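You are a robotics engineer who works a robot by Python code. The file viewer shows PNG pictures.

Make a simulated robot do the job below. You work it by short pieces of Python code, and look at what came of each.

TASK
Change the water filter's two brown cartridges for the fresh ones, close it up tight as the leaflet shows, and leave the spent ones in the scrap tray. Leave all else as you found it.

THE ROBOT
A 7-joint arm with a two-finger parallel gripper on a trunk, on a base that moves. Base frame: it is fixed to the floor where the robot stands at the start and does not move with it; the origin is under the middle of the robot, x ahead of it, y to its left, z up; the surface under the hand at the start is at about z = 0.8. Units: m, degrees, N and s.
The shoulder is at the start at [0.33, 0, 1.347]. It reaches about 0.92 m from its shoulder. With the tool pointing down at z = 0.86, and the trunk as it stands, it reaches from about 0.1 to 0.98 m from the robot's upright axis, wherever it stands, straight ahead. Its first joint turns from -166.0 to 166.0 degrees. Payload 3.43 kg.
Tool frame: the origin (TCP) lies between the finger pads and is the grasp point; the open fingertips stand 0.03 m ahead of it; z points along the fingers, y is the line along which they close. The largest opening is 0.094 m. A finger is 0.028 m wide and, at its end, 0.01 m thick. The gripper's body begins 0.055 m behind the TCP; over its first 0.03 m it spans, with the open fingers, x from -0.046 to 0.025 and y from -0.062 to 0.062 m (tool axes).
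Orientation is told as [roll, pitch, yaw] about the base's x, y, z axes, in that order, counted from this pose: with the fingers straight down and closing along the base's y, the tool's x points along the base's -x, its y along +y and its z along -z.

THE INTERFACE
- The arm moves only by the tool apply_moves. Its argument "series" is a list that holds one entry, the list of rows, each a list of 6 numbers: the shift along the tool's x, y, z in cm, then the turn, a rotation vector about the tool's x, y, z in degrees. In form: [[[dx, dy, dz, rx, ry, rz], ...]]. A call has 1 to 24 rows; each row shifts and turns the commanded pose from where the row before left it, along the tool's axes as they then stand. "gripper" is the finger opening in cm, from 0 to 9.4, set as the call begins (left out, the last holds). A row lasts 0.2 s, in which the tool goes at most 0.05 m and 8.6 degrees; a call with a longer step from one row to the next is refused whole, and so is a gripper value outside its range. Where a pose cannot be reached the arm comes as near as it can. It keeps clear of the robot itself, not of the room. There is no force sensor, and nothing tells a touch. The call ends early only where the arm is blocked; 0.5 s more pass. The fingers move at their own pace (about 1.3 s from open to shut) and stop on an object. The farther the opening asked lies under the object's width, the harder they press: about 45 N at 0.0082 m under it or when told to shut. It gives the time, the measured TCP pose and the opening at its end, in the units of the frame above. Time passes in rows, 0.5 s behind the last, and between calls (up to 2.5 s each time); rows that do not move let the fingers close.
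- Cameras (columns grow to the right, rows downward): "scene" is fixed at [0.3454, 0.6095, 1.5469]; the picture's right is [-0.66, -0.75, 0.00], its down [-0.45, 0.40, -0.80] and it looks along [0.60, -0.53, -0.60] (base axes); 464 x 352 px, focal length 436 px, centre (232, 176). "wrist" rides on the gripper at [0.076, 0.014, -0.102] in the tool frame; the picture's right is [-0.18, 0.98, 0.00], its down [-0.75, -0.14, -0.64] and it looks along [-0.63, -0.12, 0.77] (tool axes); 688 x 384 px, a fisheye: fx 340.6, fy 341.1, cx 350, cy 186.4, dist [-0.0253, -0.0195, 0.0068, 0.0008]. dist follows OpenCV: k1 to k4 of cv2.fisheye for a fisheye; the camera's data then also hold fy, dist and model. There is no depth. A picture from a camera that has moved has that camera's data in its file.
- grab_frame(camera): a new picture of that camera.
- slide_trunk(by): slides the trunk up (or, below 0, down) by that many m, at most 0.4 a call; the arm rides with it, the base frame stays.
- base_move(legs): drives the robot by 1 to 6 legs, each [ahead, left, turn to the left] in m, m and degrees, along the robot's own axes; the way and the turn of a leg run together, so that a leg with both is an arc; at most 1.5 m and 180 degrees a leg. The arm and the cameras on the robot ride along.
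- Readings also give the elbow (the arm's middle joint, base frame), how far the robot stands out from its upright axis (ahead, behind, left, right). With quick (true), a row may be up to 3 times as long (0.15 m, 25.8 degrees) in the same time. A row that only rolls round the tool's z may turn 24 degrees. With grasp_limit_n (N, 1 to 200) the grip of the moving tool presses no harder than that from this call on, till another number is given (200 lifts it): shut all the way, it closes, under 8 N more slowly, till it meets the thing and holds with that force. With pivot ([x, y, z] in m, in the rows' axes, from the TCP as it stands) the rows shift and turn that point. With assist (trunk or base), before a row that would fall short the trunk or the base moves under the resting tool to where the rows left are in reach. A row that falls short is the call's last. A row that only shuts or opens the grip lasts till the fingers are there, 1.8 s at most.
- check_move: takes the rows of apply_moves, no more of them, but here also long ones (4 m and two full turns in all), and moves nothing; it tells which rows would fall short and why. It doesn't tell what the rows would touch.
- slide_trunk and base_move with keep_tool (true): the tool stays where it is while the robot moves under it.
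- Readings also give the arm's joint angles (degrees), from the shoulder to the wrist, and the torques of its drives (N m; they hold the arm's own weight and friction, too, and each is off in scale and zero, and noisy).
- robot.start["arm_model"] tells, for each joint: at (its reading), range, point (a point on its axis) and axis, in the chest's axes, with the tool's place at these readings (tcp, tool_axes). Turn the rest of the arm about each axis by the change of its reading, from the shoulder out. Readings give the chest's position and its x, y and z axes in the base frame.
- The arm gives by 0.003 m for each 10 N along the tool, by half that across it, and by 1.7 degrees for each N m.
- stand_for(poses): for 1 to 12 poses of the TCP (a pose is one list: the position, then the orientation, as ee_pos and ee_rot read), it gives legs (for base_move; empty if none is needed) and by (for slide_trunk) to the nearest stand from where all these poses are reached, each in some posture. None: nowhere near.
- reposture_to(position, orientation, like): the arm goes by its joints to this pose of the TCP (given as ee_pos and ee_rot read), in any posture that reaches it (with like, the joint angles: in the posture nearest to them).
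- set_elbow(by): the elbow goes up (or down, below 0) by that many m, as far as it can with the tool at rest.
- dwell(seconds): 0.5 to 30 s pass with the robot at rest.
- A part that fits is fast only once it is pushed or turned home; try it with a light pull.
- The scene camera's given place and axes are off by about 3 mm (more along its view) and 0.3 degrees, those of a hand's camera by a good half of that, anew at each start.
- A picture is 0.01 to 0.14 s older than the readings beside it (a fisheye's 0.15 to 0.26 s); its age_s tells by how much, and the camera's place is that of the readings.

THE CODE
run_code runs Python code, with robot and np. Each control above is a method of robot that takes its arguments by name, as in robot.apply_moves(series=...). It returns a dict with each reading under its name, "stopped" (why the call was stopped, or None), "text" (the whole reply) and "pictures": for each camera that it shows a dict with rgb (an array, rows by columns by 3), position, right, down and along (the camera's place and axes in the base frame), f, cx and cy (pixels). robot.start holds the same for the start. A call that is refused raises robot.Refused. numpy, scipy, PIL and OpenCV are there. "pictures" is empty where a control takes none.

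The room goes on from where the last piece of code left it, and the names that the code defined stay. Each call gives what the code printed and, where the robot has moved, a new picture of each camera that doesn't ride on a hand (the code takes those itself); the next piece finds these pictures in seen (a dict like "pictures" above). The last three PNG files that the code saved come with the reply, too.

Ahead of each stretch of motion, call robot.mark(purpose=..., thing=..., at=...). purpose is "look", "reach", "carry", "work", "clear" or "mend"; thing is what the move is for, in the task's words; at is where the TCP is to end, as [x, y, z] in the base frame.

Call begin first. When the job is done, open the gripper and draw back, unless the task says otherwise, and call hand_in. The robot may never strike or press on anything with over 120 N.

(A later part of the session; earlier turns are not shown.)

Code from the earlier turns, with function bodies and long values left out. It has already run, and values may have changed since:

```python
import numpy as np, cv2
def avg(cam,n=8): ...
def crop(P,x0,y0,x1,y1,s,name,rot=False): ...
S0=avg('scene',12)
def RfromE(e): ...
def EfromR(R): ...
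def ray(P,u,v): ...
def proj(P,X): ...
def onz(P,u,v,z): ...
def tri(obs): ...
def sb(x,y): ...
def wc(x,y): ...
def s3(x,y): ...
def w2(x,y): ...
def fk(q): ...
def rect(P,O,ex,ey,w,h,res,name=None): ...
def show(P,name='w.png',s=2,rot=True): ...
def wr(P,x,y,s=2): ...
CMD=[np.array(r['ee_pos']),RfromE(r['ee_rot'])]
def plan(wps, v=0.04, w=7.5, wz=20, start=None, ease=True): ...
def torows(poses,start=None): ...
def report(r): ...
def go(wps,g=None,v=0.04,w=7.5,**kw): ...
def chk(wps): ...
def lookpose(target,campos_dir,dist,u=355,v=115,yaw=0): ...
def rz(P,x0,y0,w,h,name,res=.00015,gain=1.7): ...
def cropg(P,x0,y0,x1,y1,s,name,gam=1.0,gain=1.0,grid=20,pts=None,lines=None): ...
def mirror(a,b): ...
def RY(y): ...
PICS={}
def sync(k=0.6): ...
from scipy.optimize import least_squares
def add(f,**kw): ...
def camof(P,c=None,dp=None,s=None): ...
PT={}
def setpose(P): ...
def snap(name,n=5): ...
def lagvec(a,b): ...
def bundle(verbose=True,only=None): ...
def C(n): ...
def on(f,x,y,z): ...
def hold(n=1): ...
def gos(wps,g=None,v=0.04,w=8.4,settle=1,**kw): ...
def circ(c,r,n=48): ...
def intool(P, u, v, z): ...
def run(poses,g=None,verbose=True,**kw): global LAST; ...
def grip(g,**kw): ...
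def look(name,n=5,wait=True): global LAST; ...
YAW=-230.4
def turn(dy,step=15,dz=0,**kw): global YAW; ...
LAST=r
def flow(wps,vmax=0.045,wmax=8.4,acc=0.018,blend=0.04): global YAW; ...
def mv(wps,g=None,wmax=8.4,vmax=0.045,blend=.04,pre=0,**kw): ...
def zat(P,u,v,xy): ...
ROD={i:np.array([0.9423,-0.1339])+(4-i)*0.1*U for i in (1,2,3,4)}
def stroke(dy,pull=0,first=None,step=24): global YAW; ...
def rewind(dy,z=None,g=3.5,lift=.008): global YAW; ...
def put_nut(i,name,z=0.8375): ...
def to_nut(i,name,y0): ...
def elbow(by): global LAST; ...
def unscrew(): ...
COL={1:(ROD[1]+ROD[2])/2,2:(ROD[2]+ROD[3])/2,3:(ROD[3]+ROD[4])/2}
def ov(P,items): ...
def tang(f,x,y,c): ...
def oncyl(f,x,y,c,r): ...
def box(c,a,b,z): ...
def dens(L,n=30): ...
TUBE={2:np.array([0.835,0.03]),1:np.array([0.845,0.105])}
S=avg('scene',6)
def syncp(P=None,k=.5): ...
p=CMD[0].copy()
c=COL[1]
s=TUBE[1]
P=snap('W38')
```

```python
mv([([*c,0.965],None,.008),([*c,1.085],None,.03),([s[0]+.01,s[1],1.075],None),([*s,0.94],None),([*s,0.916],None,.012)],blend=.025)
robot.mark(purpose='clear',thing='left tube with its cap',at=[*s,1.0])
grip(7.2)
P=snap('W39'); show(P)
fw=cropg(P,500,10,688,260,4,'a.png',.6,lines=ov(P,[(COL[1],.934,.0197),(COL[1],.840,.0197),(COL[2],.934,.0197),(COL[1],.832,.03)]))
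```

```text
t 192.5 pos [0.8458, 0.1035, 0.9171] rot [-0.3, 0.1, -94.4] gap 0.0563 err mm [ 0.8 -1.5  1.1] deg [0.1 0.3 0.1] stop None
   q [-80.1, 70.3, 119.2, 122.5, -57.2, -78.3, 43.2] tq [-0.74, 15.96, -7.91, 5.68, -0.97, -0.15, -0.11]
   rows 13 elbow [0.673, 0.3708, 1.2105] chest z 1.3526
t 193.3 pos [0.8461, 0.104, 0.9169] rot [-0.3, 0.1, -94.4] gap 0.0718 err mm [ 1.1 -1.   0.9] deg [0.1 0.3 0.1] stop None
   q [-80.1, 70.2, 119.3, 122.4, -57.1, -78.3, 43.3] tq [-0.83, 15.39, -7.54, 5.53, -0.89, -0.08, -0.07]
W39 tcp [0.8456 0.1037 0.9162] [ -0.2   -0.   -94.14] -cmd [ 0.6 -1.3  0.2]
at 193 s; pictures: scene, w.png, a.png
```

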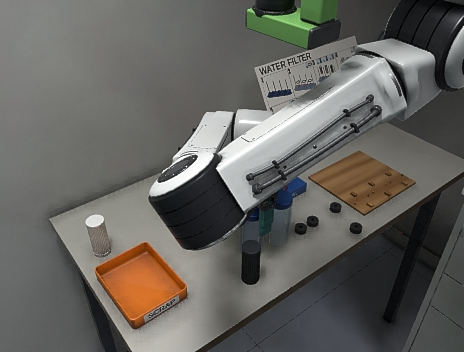

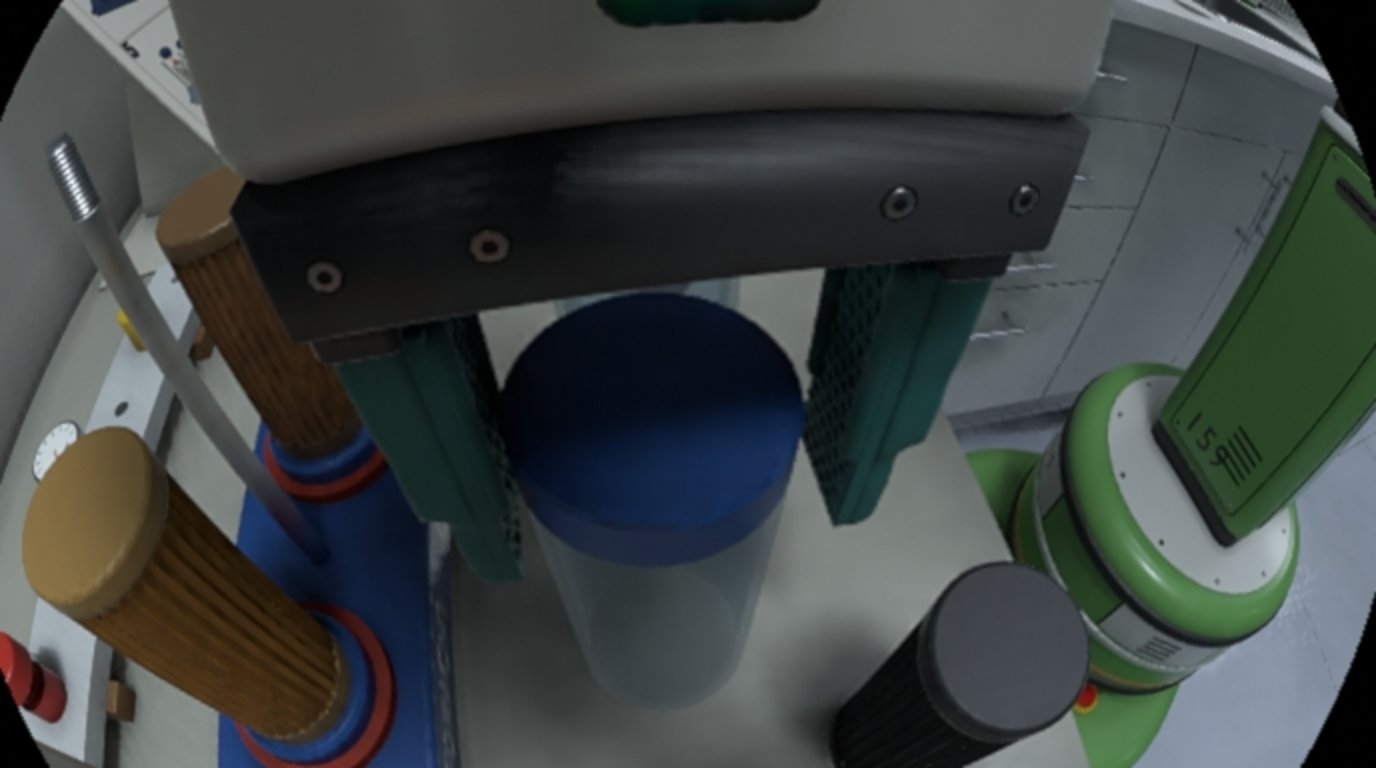

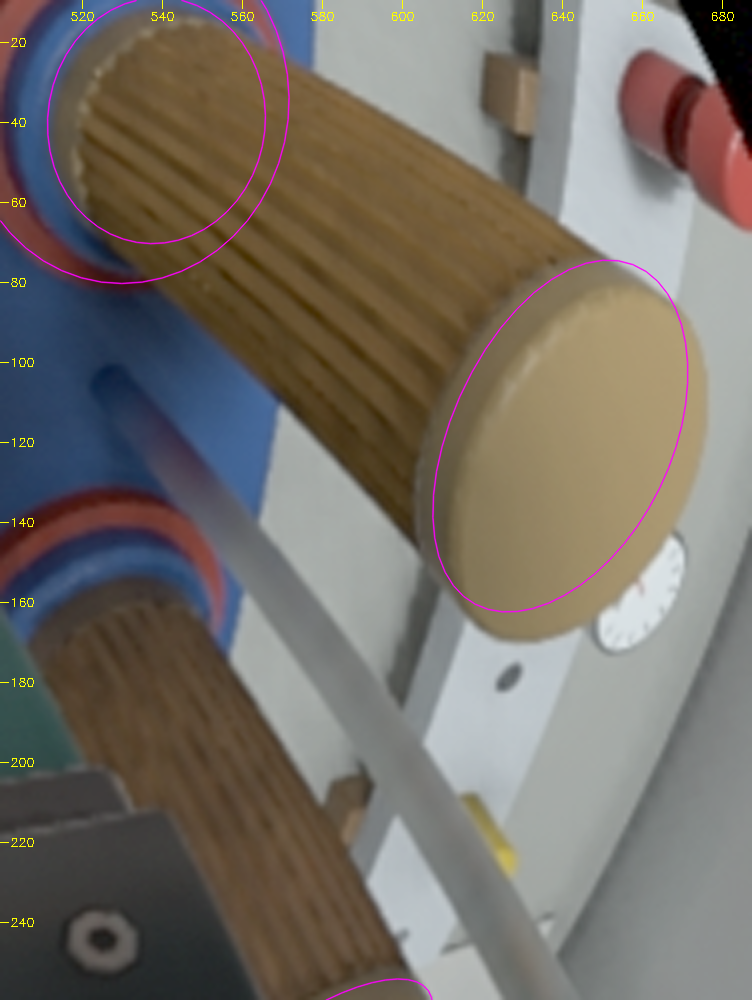

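```python
def fitc(f,pts,z=None,c=None,r=None):
    R=[ray(camof(f(*p)[0]),*f(*p)[1:]) for p in pts]
    def un(x):
        x=list(x); cc=np.array([x.pop(0),x.pop(0)]) if c is None else c; zz=x.pop(0) if z is None else z; rr=x.pop(0) if r is None else r; return cc,zz,rr
    def res(x):
        cc,zz,rr=un(x); return [np.linalg.norm((o+d*(zz-o[2])/d[2])[:2]-cc)-rr for o,d in R]
    z0=z if z is not None else .92; m=np.mean([(o+d*(z0-o[2])/d[2])[:2] for o,d in R],0)
    x0=(list(m) if c is None else [])+([z0] if z is None else [])+([.02] if r is None else [])
    s=least_squares(res,x0); cc,zz,rr=un(s.x); return cc,round(zz,4),round(rr,4),round(np.std(s.fun)*1000,2)
top=[(625,285),(685,315),(707,400),(690,495),(620,595),(525,640),(468,600),(455,510),(490,400),(545,325)]
print(fitc(fw,top,c=COL[1]),fitc(fw,top,r=.0195))
fb_=cropg(PICS['W39'],125,0,285,120,7,'a.png',.55)
ft=cropg(S0,85,235,195,335,9,'b.png',.8)
```

```text
(array([0.9618, 0.1153]), np.float64(0.938), np.float64(0.0198), np.float64(0.53)) (array([0.9602, 0.1158]), np.float64(0.9392), 0.0195, np.float64(0.39))
at 193 s; pictures: a.png, b.png
```

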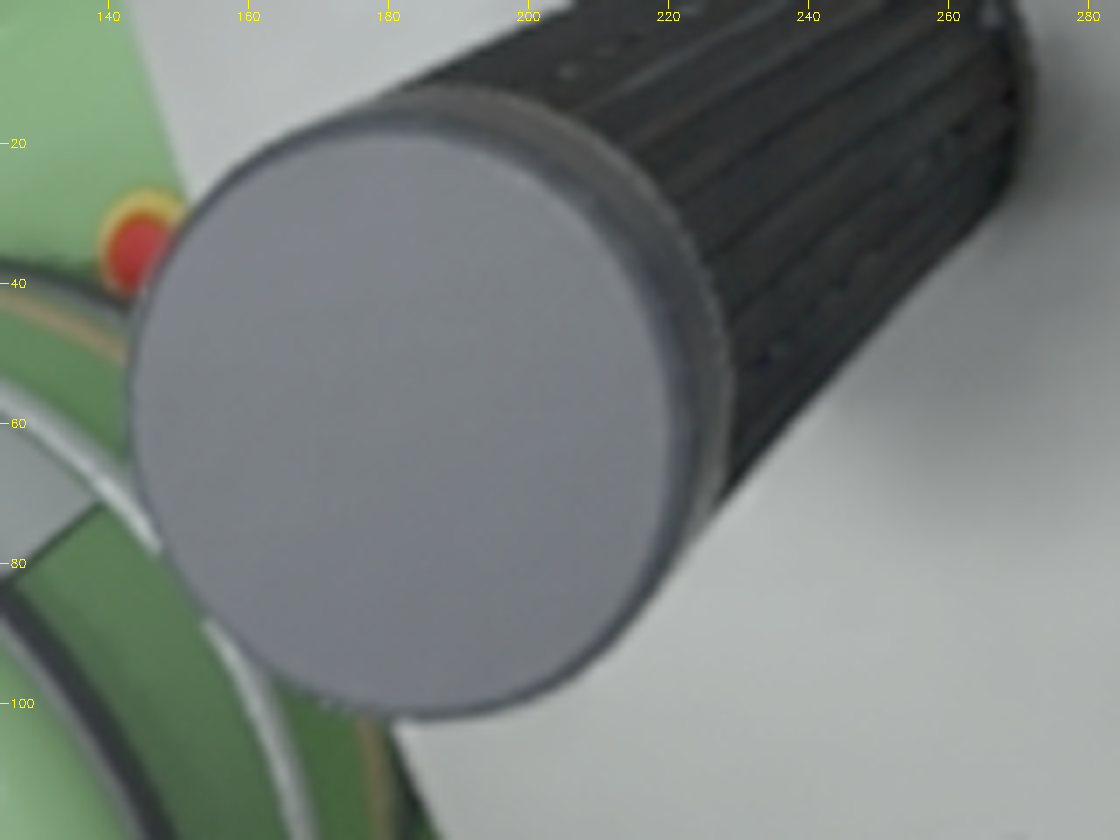

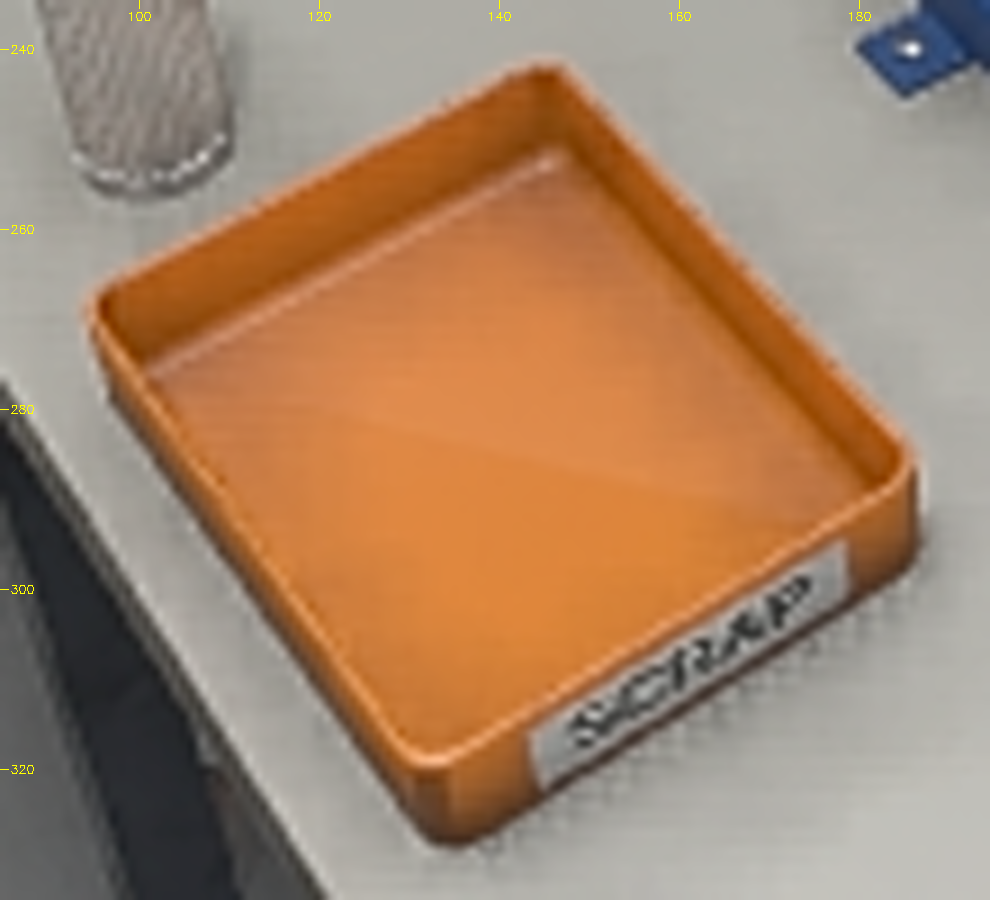

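```python
bt=[(400,122),(520,150),(630,260),(680,420),(650,570),(560,680),(430,722),(290,690),(175,570),(128,400),(170,250),(270,155)]
for z in (.892,.894,.896): print(fitc(fb_,bt,z=z))
print(fitc(fb_,bt,r=.0198))
print('bottom',tang(fb_,1034,70,PT['black'][:2]), tang(fb_,900,310,PT['black'][:2]),tang(fb_,500,35,PT['black'][:2]))
b=on(ft,452,850,.8); print(b,zat(*ft(432,765),b))
cs=np.array([on(ft,*xy,.832) for xy in [(425,778),(922,465),(550,55),(80,305)]]); print(cs,cs.mean(0))
print(on(ft,555,155,.803),on(ft,150,378,.803))
TR=cs.mean(0)[:2]
for tgt in ([*(TR+[-.03,0]),.91],[*(TR+[.03,0]),.91],[*PT['white'][:2],.90],[*PT['white'][:2],1.06],[*PT['black'][:2],.90]):
    chk([([.9,.2,1.07],RY(-94.5)),(tgt,RY(-94.5))]); chk([([.9,.2,1.07],RY(-94.5)),(tgt,RY(-50))])
```

```text
(array([0.7864, 0.1617]), 0.892, np.float64(0.0196), np.float64(0.25))
(array([0.7877, 0.162 ]), 0.894, np.float64(0.0193), np.float64(0.24))
(array([0.7889, 0.1623]), 0.896, np.float64(0.0189), np.float64(0.24))
(array([0.7855, 0.1615]), np.float64(0.8905), 0.0198, np.float64(0.25))
bottom (11.6, np.float64(0.744)) (19.9, np.float64(0.8302)) (-18.5, np.float64(0.8613))
[0.8439 0.419  0.8   ] [0.844  0.419  0.8304]
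[[0.8411 0.4222 0.832 ]
 [0.8367 0.2951 0.832 ]
 [1.0033 0.2866 0.832 ]
 [1.0078 0.4143 0.832 ]] [0.9222 0.3545 0.832 ]
[0.9989 0.2921 0.803 ] [1.0026 0.4048 0.803 ]
every row is in reach
every row is in reach
every row is in reach
every row is in reach
every row is in reach
every row is in reach
every row is in reach
every row is in reach
every row is in reach
every row is in reach
at 193 s; pictures: scene
```

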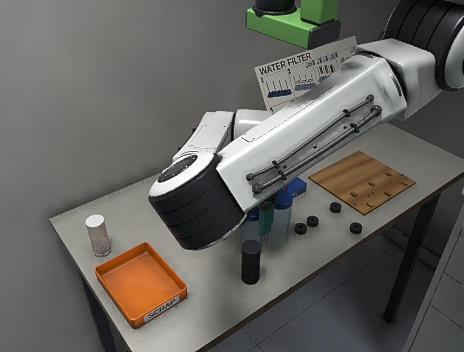

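```python
syncp(PICS['W39'],.5); TUBE[1]=CMD[0][:2].copy()
BLACK=np.array([0.7877,0.1622])
p=CMD[0].copy(); c=COL[2]
robot.mark(purpose='reach',thing='middle brown cartridge',at=[*c,0.944])
mv([([p[0],p[1],1.0],None),([0.88,0.05,1.04],None),([*c,1.04],None),([*c,0.944],None,.025)],blend=.03)
SP={2:np.array([0.88,0.356]),1:np.array([0.965,0.352])}
robot.mark(purpose='carry',thing='middle brown cartridge',at=[*SP[2],0.904])
grip(0)
P=snap('W40'); f=cropg(P,240,0,470,250,3,'a.png',.7,lines=ov(P,[(c,.938,.0195),(ROD[2],.9905,.003)]))
mv([(CMD[0]+[0,0,.006],None,.003)])
P=look('W41'); f=cropg(P,240,0,470,250,3,'b.png',.7)
```

```text
t 195.7 pos [0.9547, 0.0169, 0.9433] rot [-0.4, 0.1, -94.4] gap 0.0718 err mm [ 0.7  1.3 -0.7] deg [0.1 0.4 0.1] stop None
   q [-56.4, 68.2, 105.4, 107.8, -64.6, -83.3, 38.4] tq [-0.79, 17.28, -8.59, 5.05, -0.88, -0.01, -0.07]
   rows 10 elbow [0.8023, 0.3015, 1.2058] chest z 1.3512
t 197.7 pos [0.9549, 0.0164, 0.9447] rot [-0.3, 0.0, -94.4] gap 0.0376 err mm [0.9 0.8 0.7] deg [0.  0.3 0.1] stop None
   q [-56.4, 68.2, 105.4, 107.9, -64.7, -83.3, 38.4] tq [-1.39, 16.98, -8.46, 4.38, -0.73, 0.04, 0.01]
W40 tcp [0.9553 0.018  0.9448] [ -0.15  -0.1  -94.23] -cmd [1.3 2.3 0.8]
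t 198.4 pos [0.9542, 0.0163, 0.9488] rot [-0.3, 0.0, -94.4] gap 0.0376 err mm [ 0.2  0.7 -1.2] deg [0.  0.3 0.1] stop None
   q [-56.4, 68.5, 104.9, 108.4, -65.0, -83.7, 38.1] tq [-0.74, 17.72, -9.04, 4.91, -1.07, -0.15, 0.02]
   rows 2 elbow [0.7983, 0.3024, 1.2078] chest z 1.3511
W41 tcp [0.9552 0.0176 0.9485] [ -0.12   0.   -94.23] -cmd [ 1.2  1.9 -1.5]
at 199 s; pictures: scene, a.png, b.png
```

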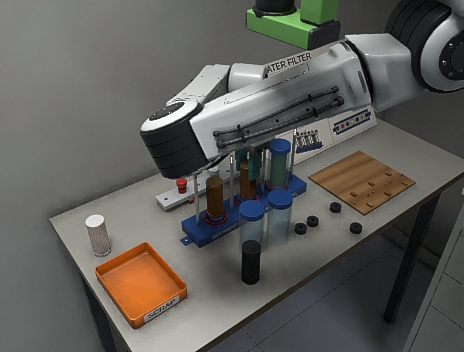

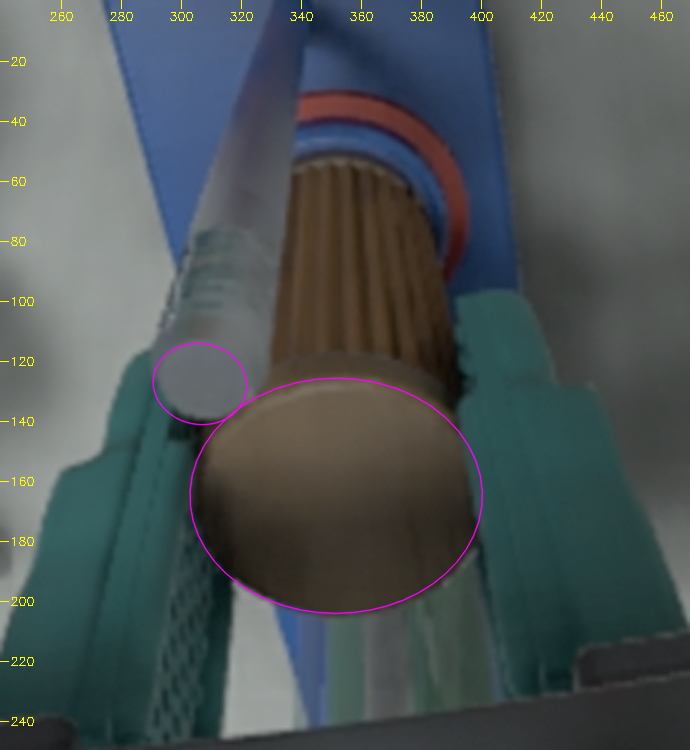

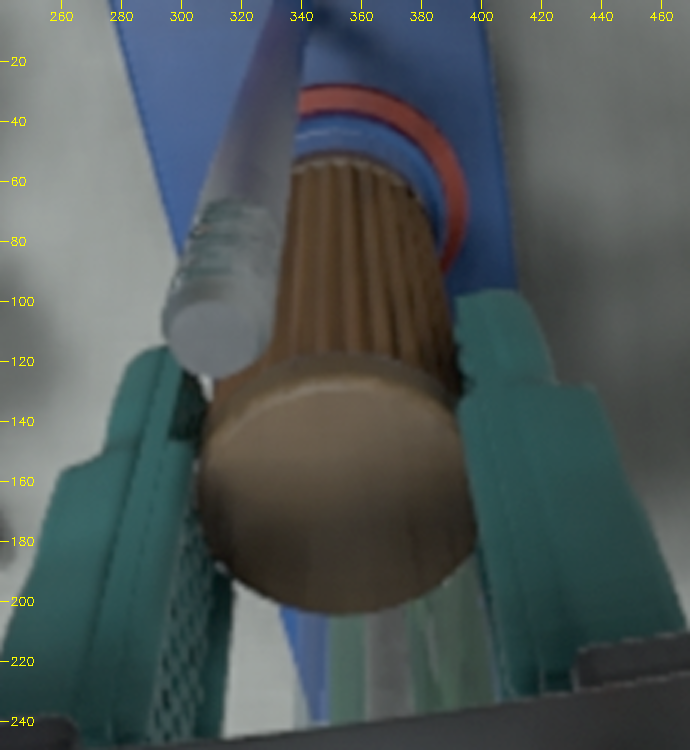

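```python
syncp(PICS['W41'],.4)
p=CMD[0].copy(); s=SP[2]
mv([(p+[0,0,.025],None,.012),([p[0],p[1],1.12],None,.04),([0.90,0.2,1.12],-75),([*s,1.05],-60),([*s,0.93],None),([*s,0.9065],None,.012)],blend=.03)
P=look('W42'); show(P)
```

```text
t 203.0 pos [0.8775, 0.3555, 0.907] rot [-0.1, 0.1, -60.1] gap 0.0376 err mm [-2.5 -0.5  0.5] deg [ 0.   0.1 -0.1] stop None
   q [-99.8, 67.2, 104.5, 92.8, -66.0, -77.9, 61.5] tq [-1.22, 19.21, -8.95, 4.64, -0.95, 0.03, -0.06]
   rows 18 elbow [0.5615, 0.3799, 1.1993] chest z 1.3497
W42 tcp [0.8777 0.3569 0.9072] [ -0.2   -0.08 -60.01] -cmd [-2.3  0.9  0.7]
at 203 s; pictures: scene, w.png
```

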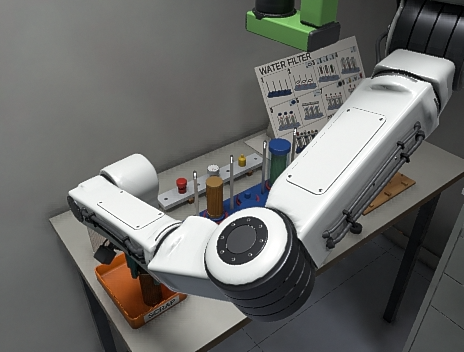

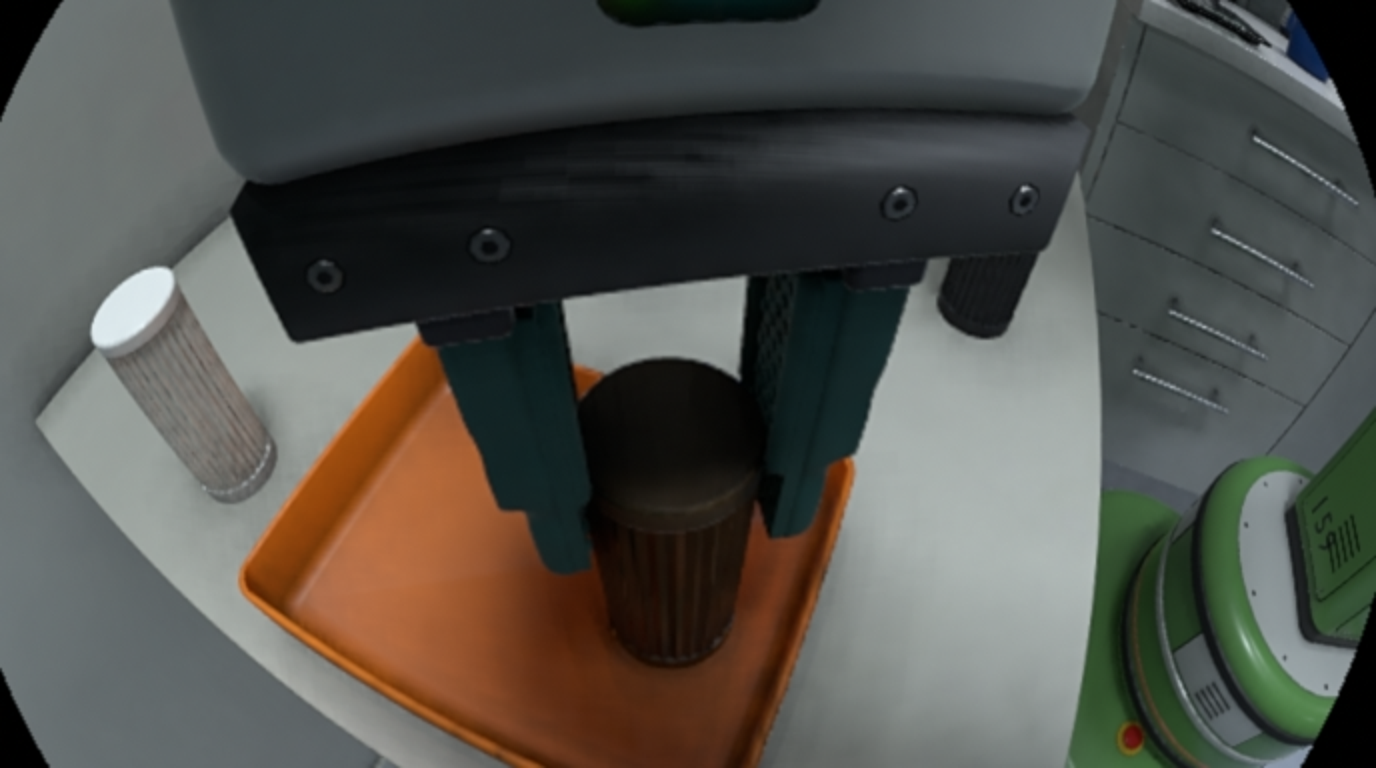

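```python
W42=PICS['W42']
f1=cropg(W42,280,30,420,220,5,'a.png',.5)
f2=cropg(W42,535,120,660,265,7,'b.png',.8)
S=avg('scene',8); fs=cropg(S,195,130,305,225,10,'c.png',.7)
```

```text
at 203 s; pictures: a.png, b.png, c.png
```

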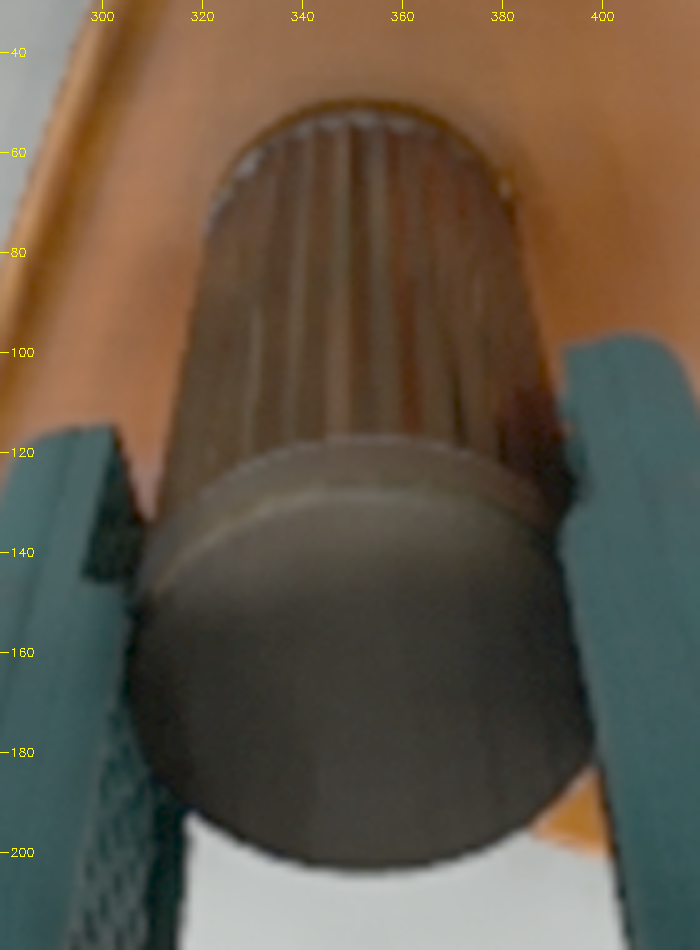

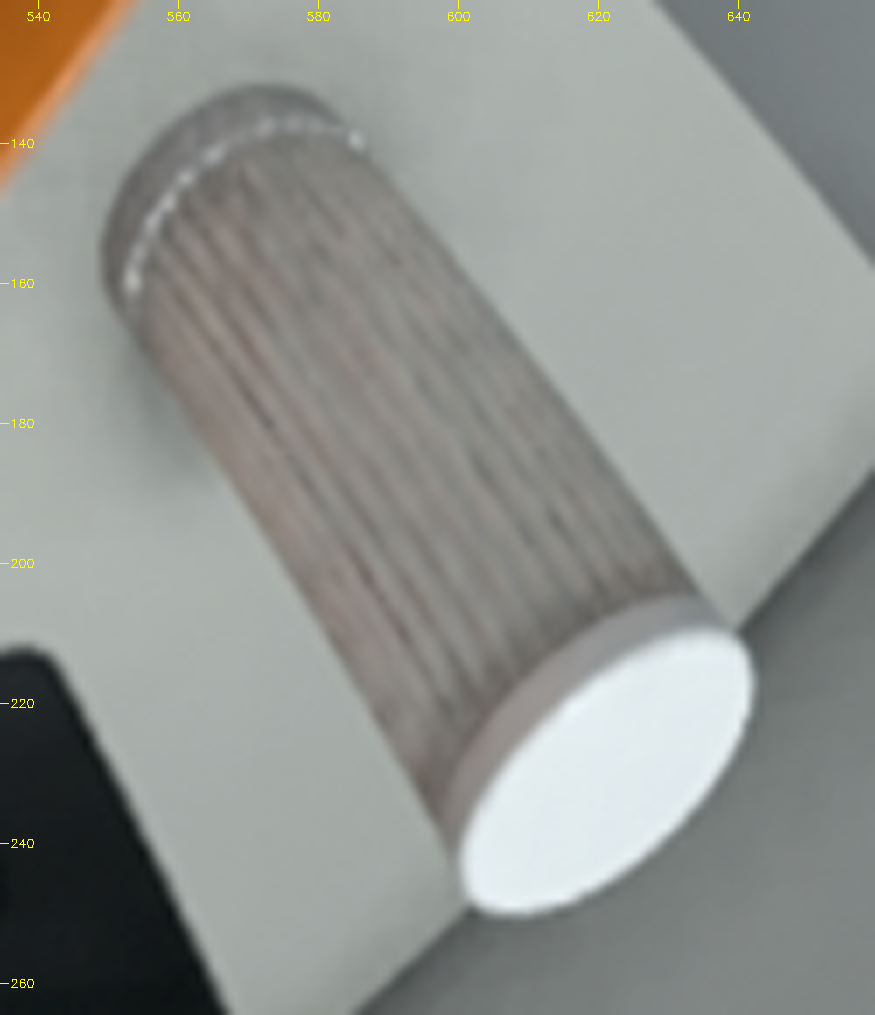

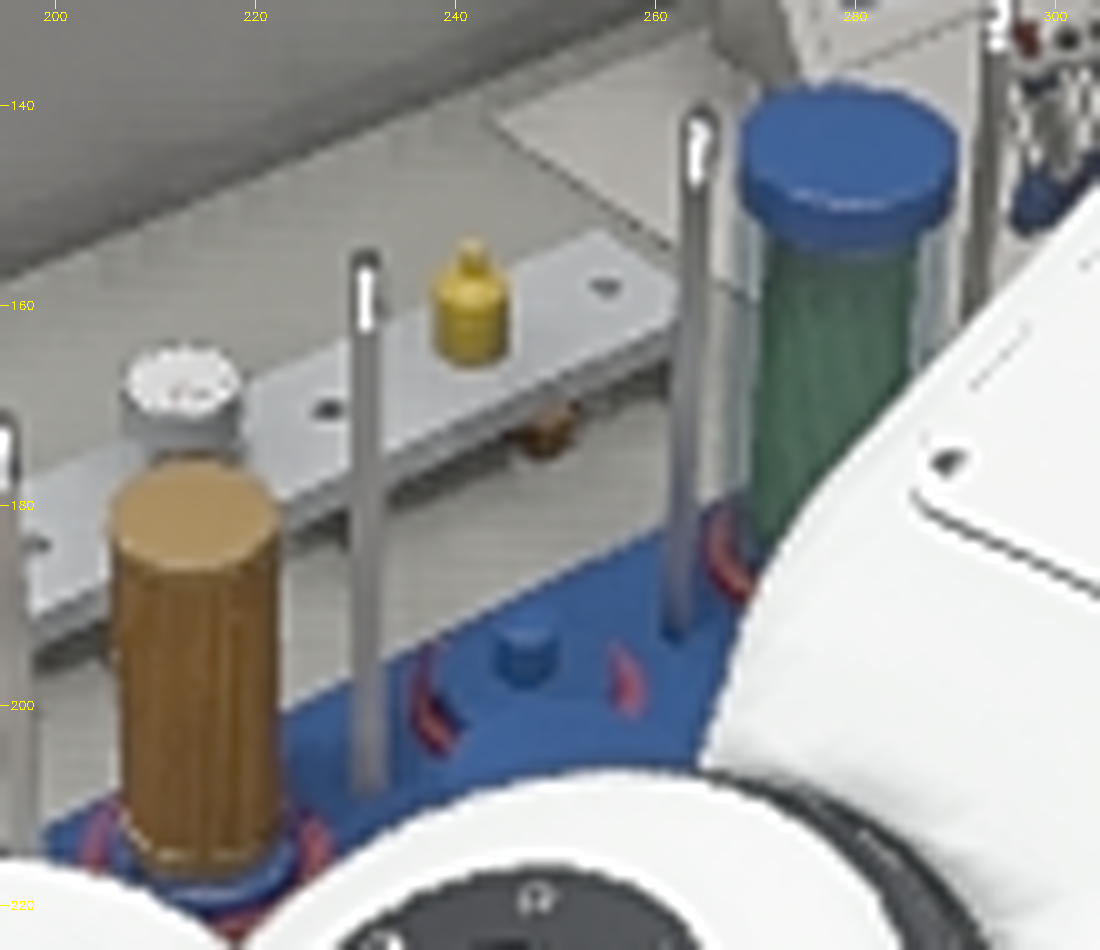

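```python
wb=[(330,108),(270,84),(200,105),(140,165),(104,230),(108,290)]; wt=[(720,630),(755,690),(715,780),(620,870),(520,915),(465,880),(490,780),(580,680),(650,640)]
cw=fitc(f2,wb,z=.8,r=.019); print(cw, fitc(f2,wt,c=cw[0]), fitc(f2,wt,r=.0188))
cc=fitc(f1,[(370,872),(200,822),(130,700),(540,822),(595,740),(240,520),(370,487),(480,505)],r=.0187); print(cc, W42['tcp'])
print(fitc(f1,[(230,165),(290,115),(360,99),(430,113),(495,165)],c=cc[0],r=.019),fitc(f1,[(230,165),(290,115),(360,99),(430,113),(495,165)],r=.019))
```

```text
(array([1.0717, 0.3658]), 0.8, 0.019, np.float64(0.37)) (array([1.0717, 0.3658]), np.float64(1.0089), np.float64(0.2308), np.float64(0.0)) (array([1.0535, 0.3712]), np.float64(0.9046), 0.0188, np.float64(0.49))
(array([0.8779, 0.3566]), np.float64(0.904), 0.0187, np.float64(0.23)) [0.8777 0.3569 0.9072]
(array([0.8779, 0.3566]), np.float64(0.8101), 0.019, np.float64(0.15)) (array([0.8772, 0.3581]), np.float64(0.8159), 0.019, np.float64(0.01))
at 203 s; pictures: none, as the robot has not moved
```

```python
WHITE=np.array([1.072,0.3655])
# bookkeeping: the commanded frame is turned by about 0.2 degrees against the readings
CMD[0]=CMD[0]+[-.002,.0002,.0004]; YAW+=0.12; CMD[1]=RY(YAW)
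mv([(np.r_[CMD[0][:2],0.9022],None,.004)])
robot.mark(purpose='clear',thing='middle brown cartridge',at=[*CMD[0][:2],0.96])
grip(6.0)
P=snap('W43'); f=cropg(P,240,0,470,250,3,'b.png',.7)
p=CMD[0].copy()
robot.mark(purpose='reach',thing='fresh black cartridge',at=[*BLACK,0.900])
mv([([p[0],p[1],0.975],None),([*BLACK,0.985],-94.48),([*BLACK,0.95],None,.025)],blend=.03)
P=look('W44'); show(P)
f=cropg(P,240,0,470,250,4,'a.png',.6,lines=ov(P,[(BLACK,.894,.019)]))
```

```text
t 204.0 pos [0.8778, 0.3569, 0.9043] rot [-0.2, 0.1, -60.0] gap 0.0376 err mm [-0.2  0.7  2.1] deg [-0.   0.2 -0.1] stop None
   q [-99.7, 66.9, 104.6, 92.3, -65.9, -77.7, 61.7] tq [-0.66, 18.62, -8.5, 4.35, -0.67, 0.1, -0.01]
   rows 2 elbow [0.5597, 0.3786, 1.1984] chest z 1.3498
t 204.8 pos [0.88, 0.3558, 0.903] rot [-0.3, 0.1, -60.0] gap 0.0598 err mm [ 2.  -0.4  0.8] deg [-0.1  0.3 -0.1] stop None
   q [-99.5, 66.8, 104.7, 92.1, -65.7, -77.6, 61.7] tq [-1.27, 18.45, -9.3, 4.49, -0.92, -0.06, 0.01]
W43 tcp [0.88   0.3565 0.9025] [ -0.2   -0.11 -59.9 ] -cmd [2.  0.3 0.3]
t 207.0 pos [0.7861, 0.1619, 0.9504] rot [0.1, 0.1, -94.2] gap 0.0598 err mm [-1.6 -0.3  0.4] deg [ 0.1 -0.1  0.3] stop None
   q [-101.4, 70.1, 117.6, 131.2, -56.8, -84.1, 57.7] tq [-1.22, 14.39, -7.17, 5.59, -0.97, -0.02, 0.02]
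   rows 9 elbow [0.5466, 0.3781, 1.2097] chest z 1.3516
W44 tcp [0.7869 0.1618 0.9508] [  0.08  -0.   -94.06] -cmd [-0.8 -0.4  0.8]
at 208 s; pictures: scene, b.png, w.png, a.png
```

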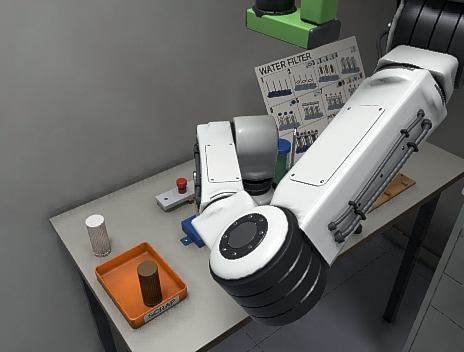

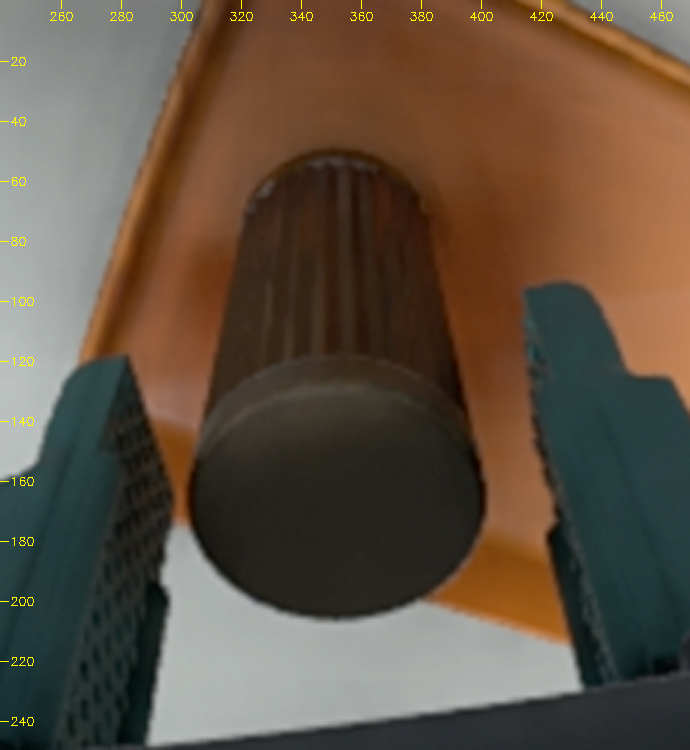

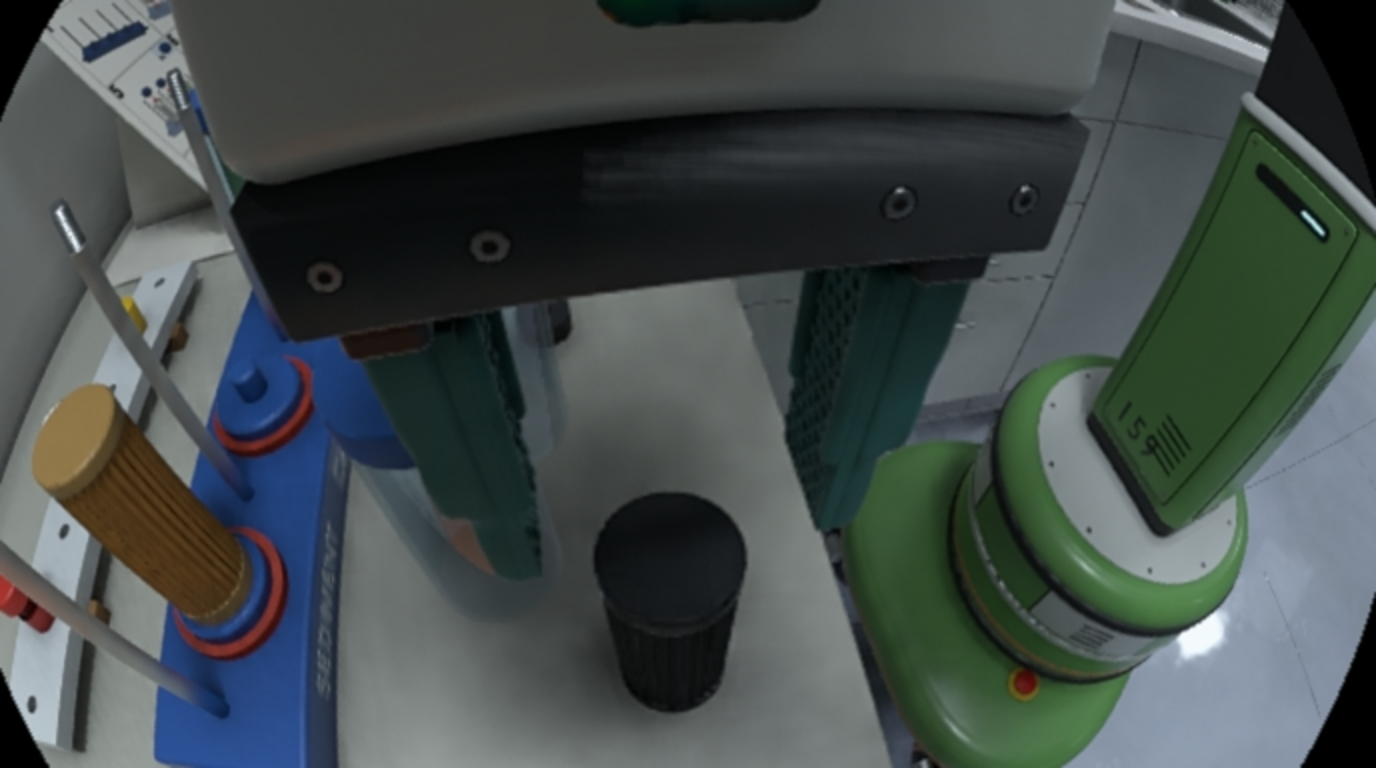

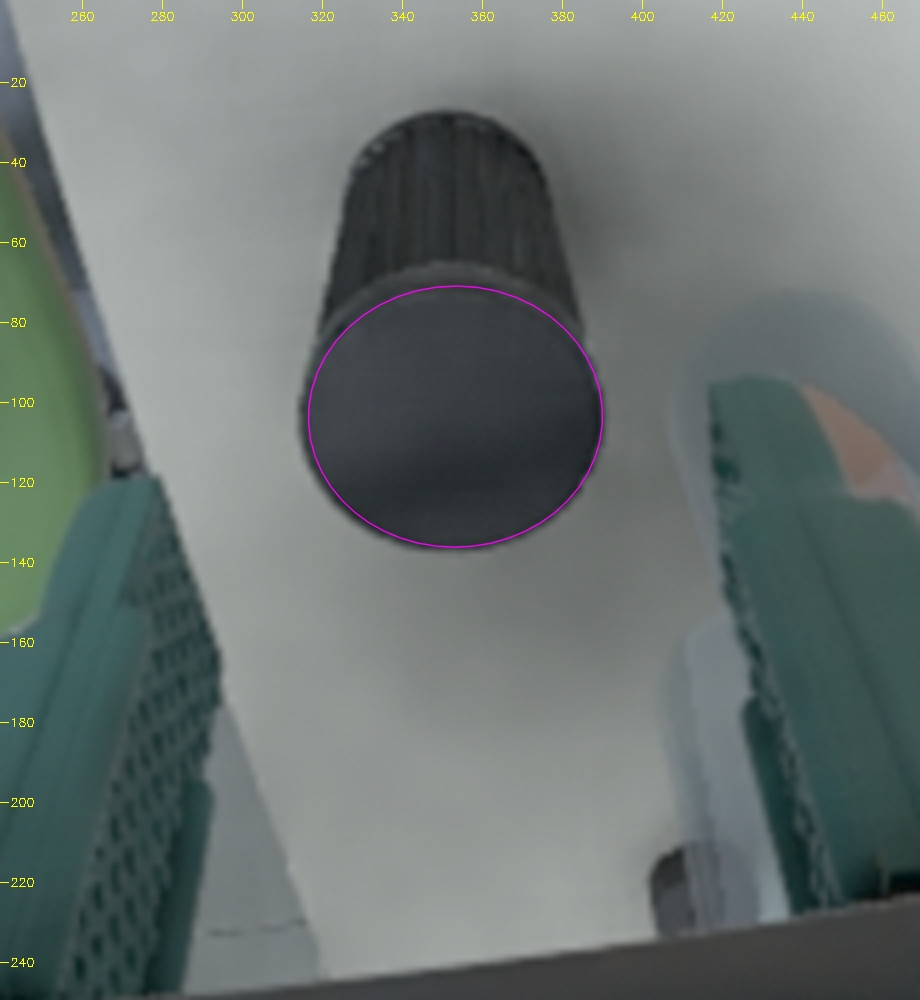

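```python
W44=PICS['W44']
f3=cropg(W44,520,140,600,220,12,'b.png',.55,lines=ov(W44,[(COL[2],.832,.030)]))
syncp(W44,.8)
mv([([*BLACK,0.900],None,.025)])
robot.mark(purpose='carry',thing='fresh black cartridge',at=[*COL[2],0.944])
grip(0)
P=snap('W45'); f=cropg(P,240,0,470,250,3,'a.png',.6,lines=ov(P,[(BLACK,.894,.019)]))
```

```text
t 208.5 pos [0.7886, 0.1625, 0.8987] rot [0.0, 0.1, -94.1] gap 0.0598 err mm [ 0.9  0.3 -1.3] deg [ 0.1 -0.   0.4] stop None
   q [-101.2, 67.0, 123.2, 125.2, -51.6, -79.3, 59.6] tq [-0.73, 13.84, -6.48, 6.61, -0.88, -0.02, -0.07]
   rows 3 elbow [0.5486, 0.3699, 1.1881] chest z 1.3516
t 210.0 pos [0.7884, 0.1623, 0.8992] rot [0.1, 0.1, -94.2] gap 0.0391 err mm [ 0.7  0.1 -0.8] deg [ 0.1 -0.1  0.3] stop None
   q [-101.3, 67.0, 123.2, 125.3, -51.5, -79.3, 59.5] tq [-0.3, 14.82, -6.83, 5.61, -0.86, 0.08, -0.03]
W45 tcp [0.7893 0.163  0.898 ] [  0.11   0.03 -94.16] -cmd [ 1.6  0.8 -2. ]
at 210 s; pictures: scene, b.png, a.png
```

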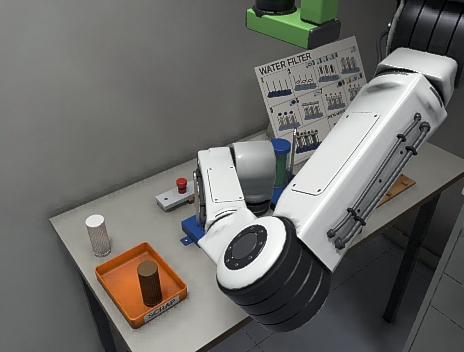

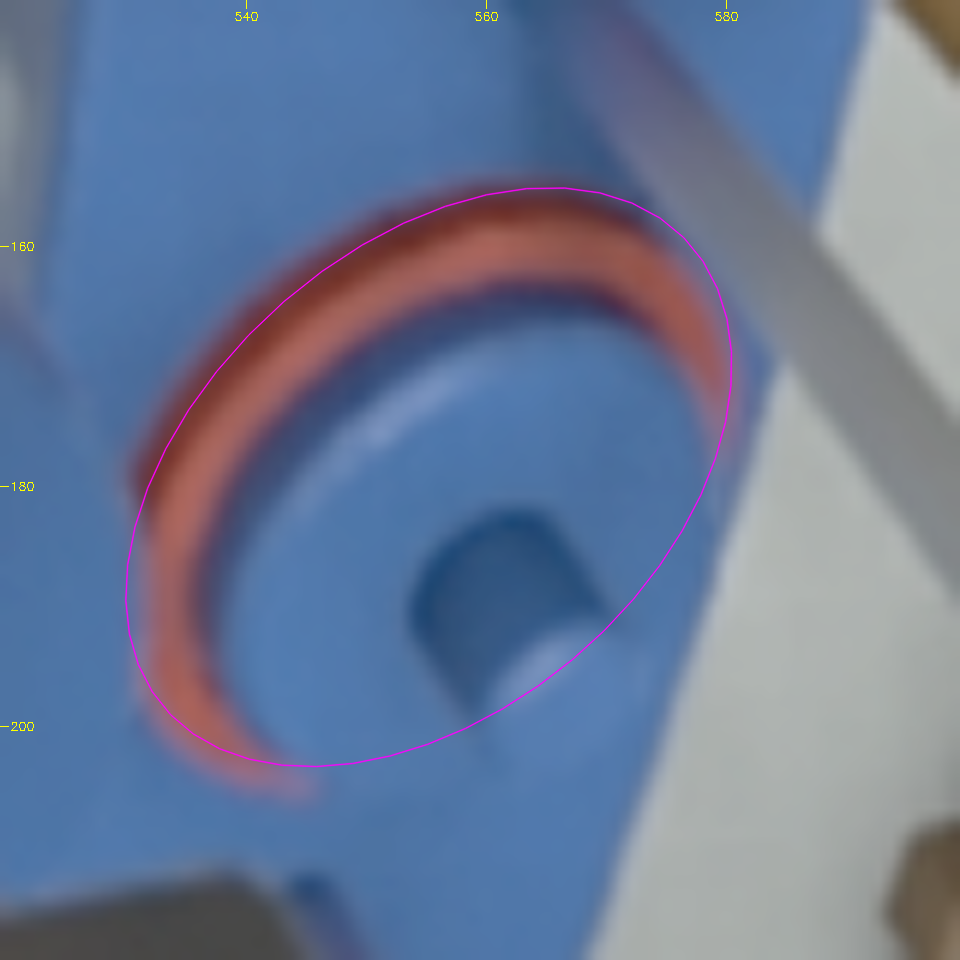

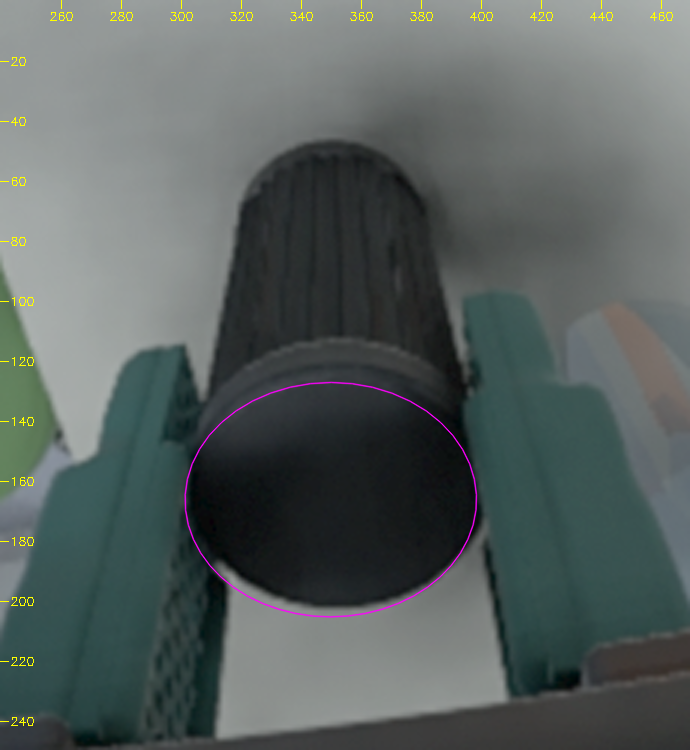

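```python
from scipy.ndimage import map_coordinates, gaussian_filter
def edgefit(P,c,z,r,a0,a1,chan,sign,win=.003,n=25,Q=None,fitr=False):
    """circle centre from edge points; angles a0..a1 count from the tool's +x (toward the camera); sign: +1 if the channel grows outward"""
    Q=Q or camof(P,dp=np.zeros(6)); im=P['rgb'].astype(float); ch=gaussian_filter(chan(im),.6); az=np.arctan2(P['R'][1,0],P['R'][0,0]); c=np.array(c[:2],float)
    for it in range(2):
        pts=[]
        for a in az+np.radians(np.linspace(a0,a1,n)):
            d=np.array([np.cos(a),np.sin(a)]); rr=r+np.linspace(-win,win,61); X=np.c_[c+rr[:,None]*d,np.full(61,z)]; uv=proj(Q,X)
            v=map_coordinates(ch,[uv[:,1],uv[:,0]],order=3,mode='nearest'); g=sign*np.gradient(v); k=np.argmax(g[2:-2])+2; pts.append(X[k,:2])
        pts=np.array(pts)
        s=least_squares(lambda x:np.linalg.norm(pts-x[:2],axis=1)-(x[2] if fitr else r),np.r_[c,r][:3 if fitr else 2],loss='soft_l1',f_scale=.0002); c=s.x[:2]
    return c,round(float(np.median(np.abs(s.fun)))*1000,2),(s.x[2] if fitr else r),proj(Q,np.c_[pts,np.full(len(pts),z)])
RED=lambda im:im[...,0]-im[...,2]; LUM=lambda im:im.mean(2); BLUE=lambda im:im[...,2]-im[...,0]
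def tl(P,c,z): return (P['R'].T@(np.r_[c,z]-P['tcp'])*1000).round(1)
W40=PICS['W40'];W45=PICS['W45']
rg=edgefit(W40,COL[2],.832,.0295,-15,85,RED,-1,fitr=True); print('ring',rg[:3])
rg=edgefit(W40,COL[2],.832,.0295,-85,15,RED,-1,fitr=True); print('ring',rg[:3])
ca=edgefit(W40,COL[2],.844,.019,-60,20,BLUE,1); print('cart',ca[:3],tl(W40,ca[0],.844))
cb=edgefit(W45,BLACK,W45['tcp'][2]-.099,.019,-60,60,LUM,1,fitr=True); print('black',cb[:3],tl(W45,cb[0],W45['tcp'][2]-.099))
cropg(W40,290,10,420,100,6,'b.png',.7,pts=np.vstack([rg[3],ca[3]]))
p=CMD[0].copy(); c=COL[2]
mv([([p[0],p[1],1.06],None),([0.83,0.11,1.125],None),([*c,1.125],None),([*c,1.0],None),([*c,0.963],None,.018)],blend=.035)
P=look('W46'); f=cropg(P,280,0,430,150,6,'a.png',.6,lines=ov(P,[(c,.832,.0295),(c,.863,.019),(ROD[2],.9905,.003)]))
```

```text
ring (array([0.9545, 0.013 ]), 0.61, np.float64(0.032292766692252))
ring (array([0.9543, 0.0159]), 0.09, np.float64(0.029377267447999608))
cart (array([0.9548, 0.0167]), 0.1, 0.019) [ -1.2  -0.2 100.8]
black (array([0.7887, 0.164 ]), 0.06, np.float64(0.01951970033840672)) [ 1.  -0.9 99. ]
t 214.0 pos [0.9558, 0.0159, 0.9627] rot [0.1, 0.1, -94.2] gap 0.0391 err mm [ 1.8  0.3 -0.3] deg [ 0.1 -0.1  0.3] stop None
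   q [-56.9, 67.9, 102.5, 109.6, -64.9, -86.5, 38.3] tq [-0.33, 17.88, -9.21, 4.73, -1.07, -0.16, -0.04]
   rows 15 elbow [0.7973, 0.3082, 1.2053] chest z 1.3507
W46 tcp [0.9562 0.0175 0.9641] [  0.12   0.01 -94.2 ] -cmd [2.2 1.9 1.1]
at 215 s; pictures: scene, b.png, a.png
```

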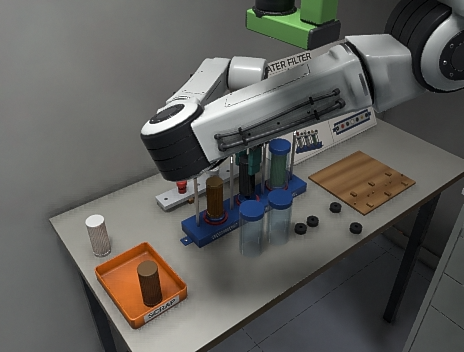

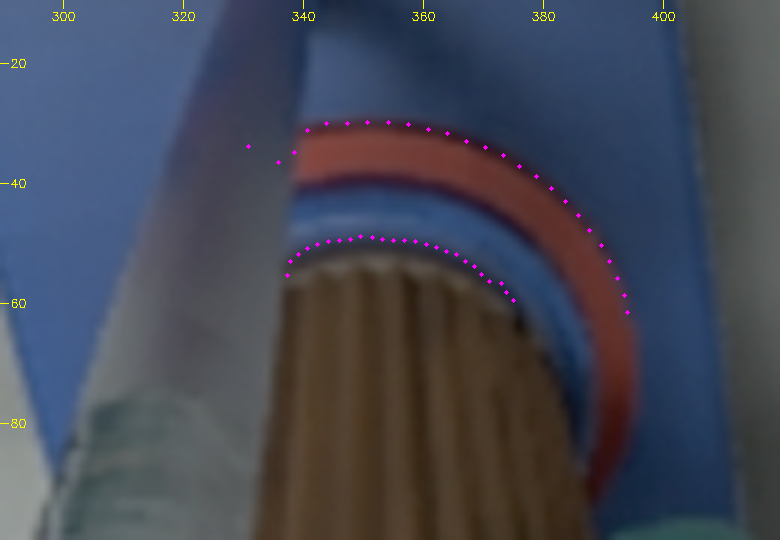

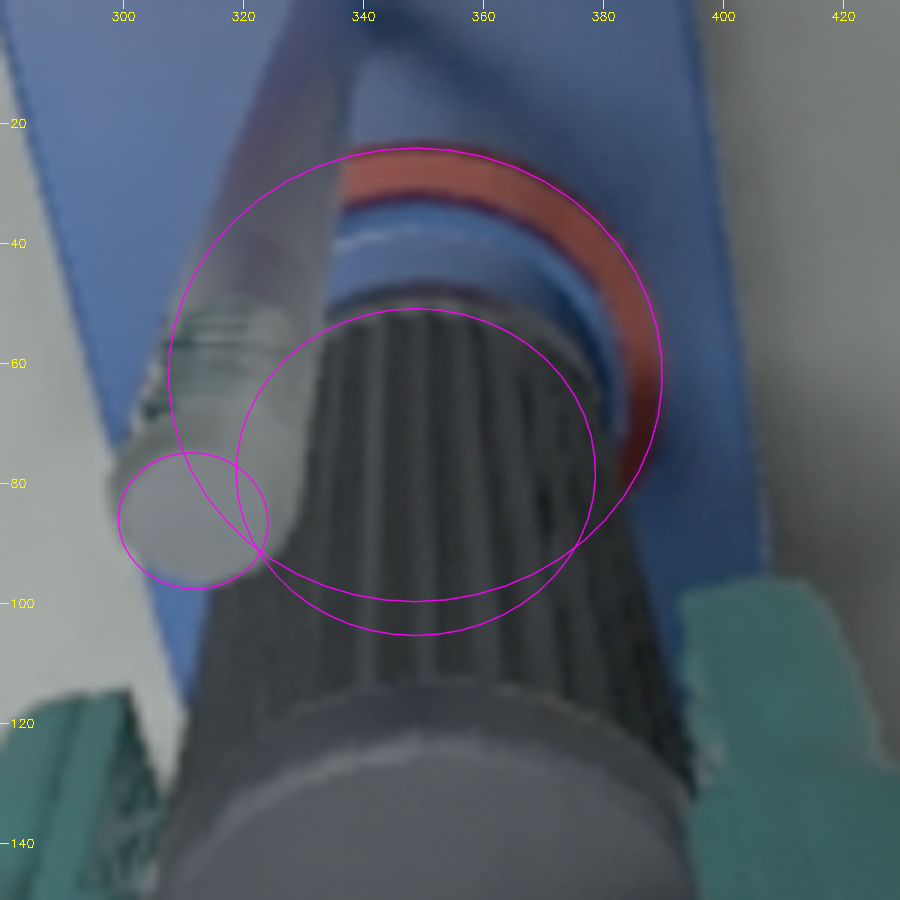

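```python
W46=PICS['W46']
rg=edgefit(W46,COL[2],.832,.0294,-100,15,RED,-1); print('ring',rg[:3],tl(W46,rg[0],.832))
zb=W46['tcp'][2]-.099
cb=edgefit(W46,W46['tcp'],zb,.0195,-70,20,BLUE,1); print('foot',cb[:3],tl(W46,cb[0],zb))
foot=W46['tcp']+W46['R']@np.array([.001,-.0009,.099]); print(foot)
d=rg[0]-(cb[0]+foot[:2])/2; print('shift',d*1000)
cropg(W46,290,10,420,100,6,'b.png',.7,pts=np.vstack([rg[3],cb[3]]))
```

```text
ring (array([0.9542, 0.0159]), 0.07, 0.0294) [ -1.8  -2.1 132.1]
foot (array([0.9573, 0.0183]), 0.44, 0.0195) [ 0.8  0.9 99. ]
[0.9556 0.0186 0.8651]
shift [-2.2088 -2.5769]
at 215 s; pictures: b.png
```

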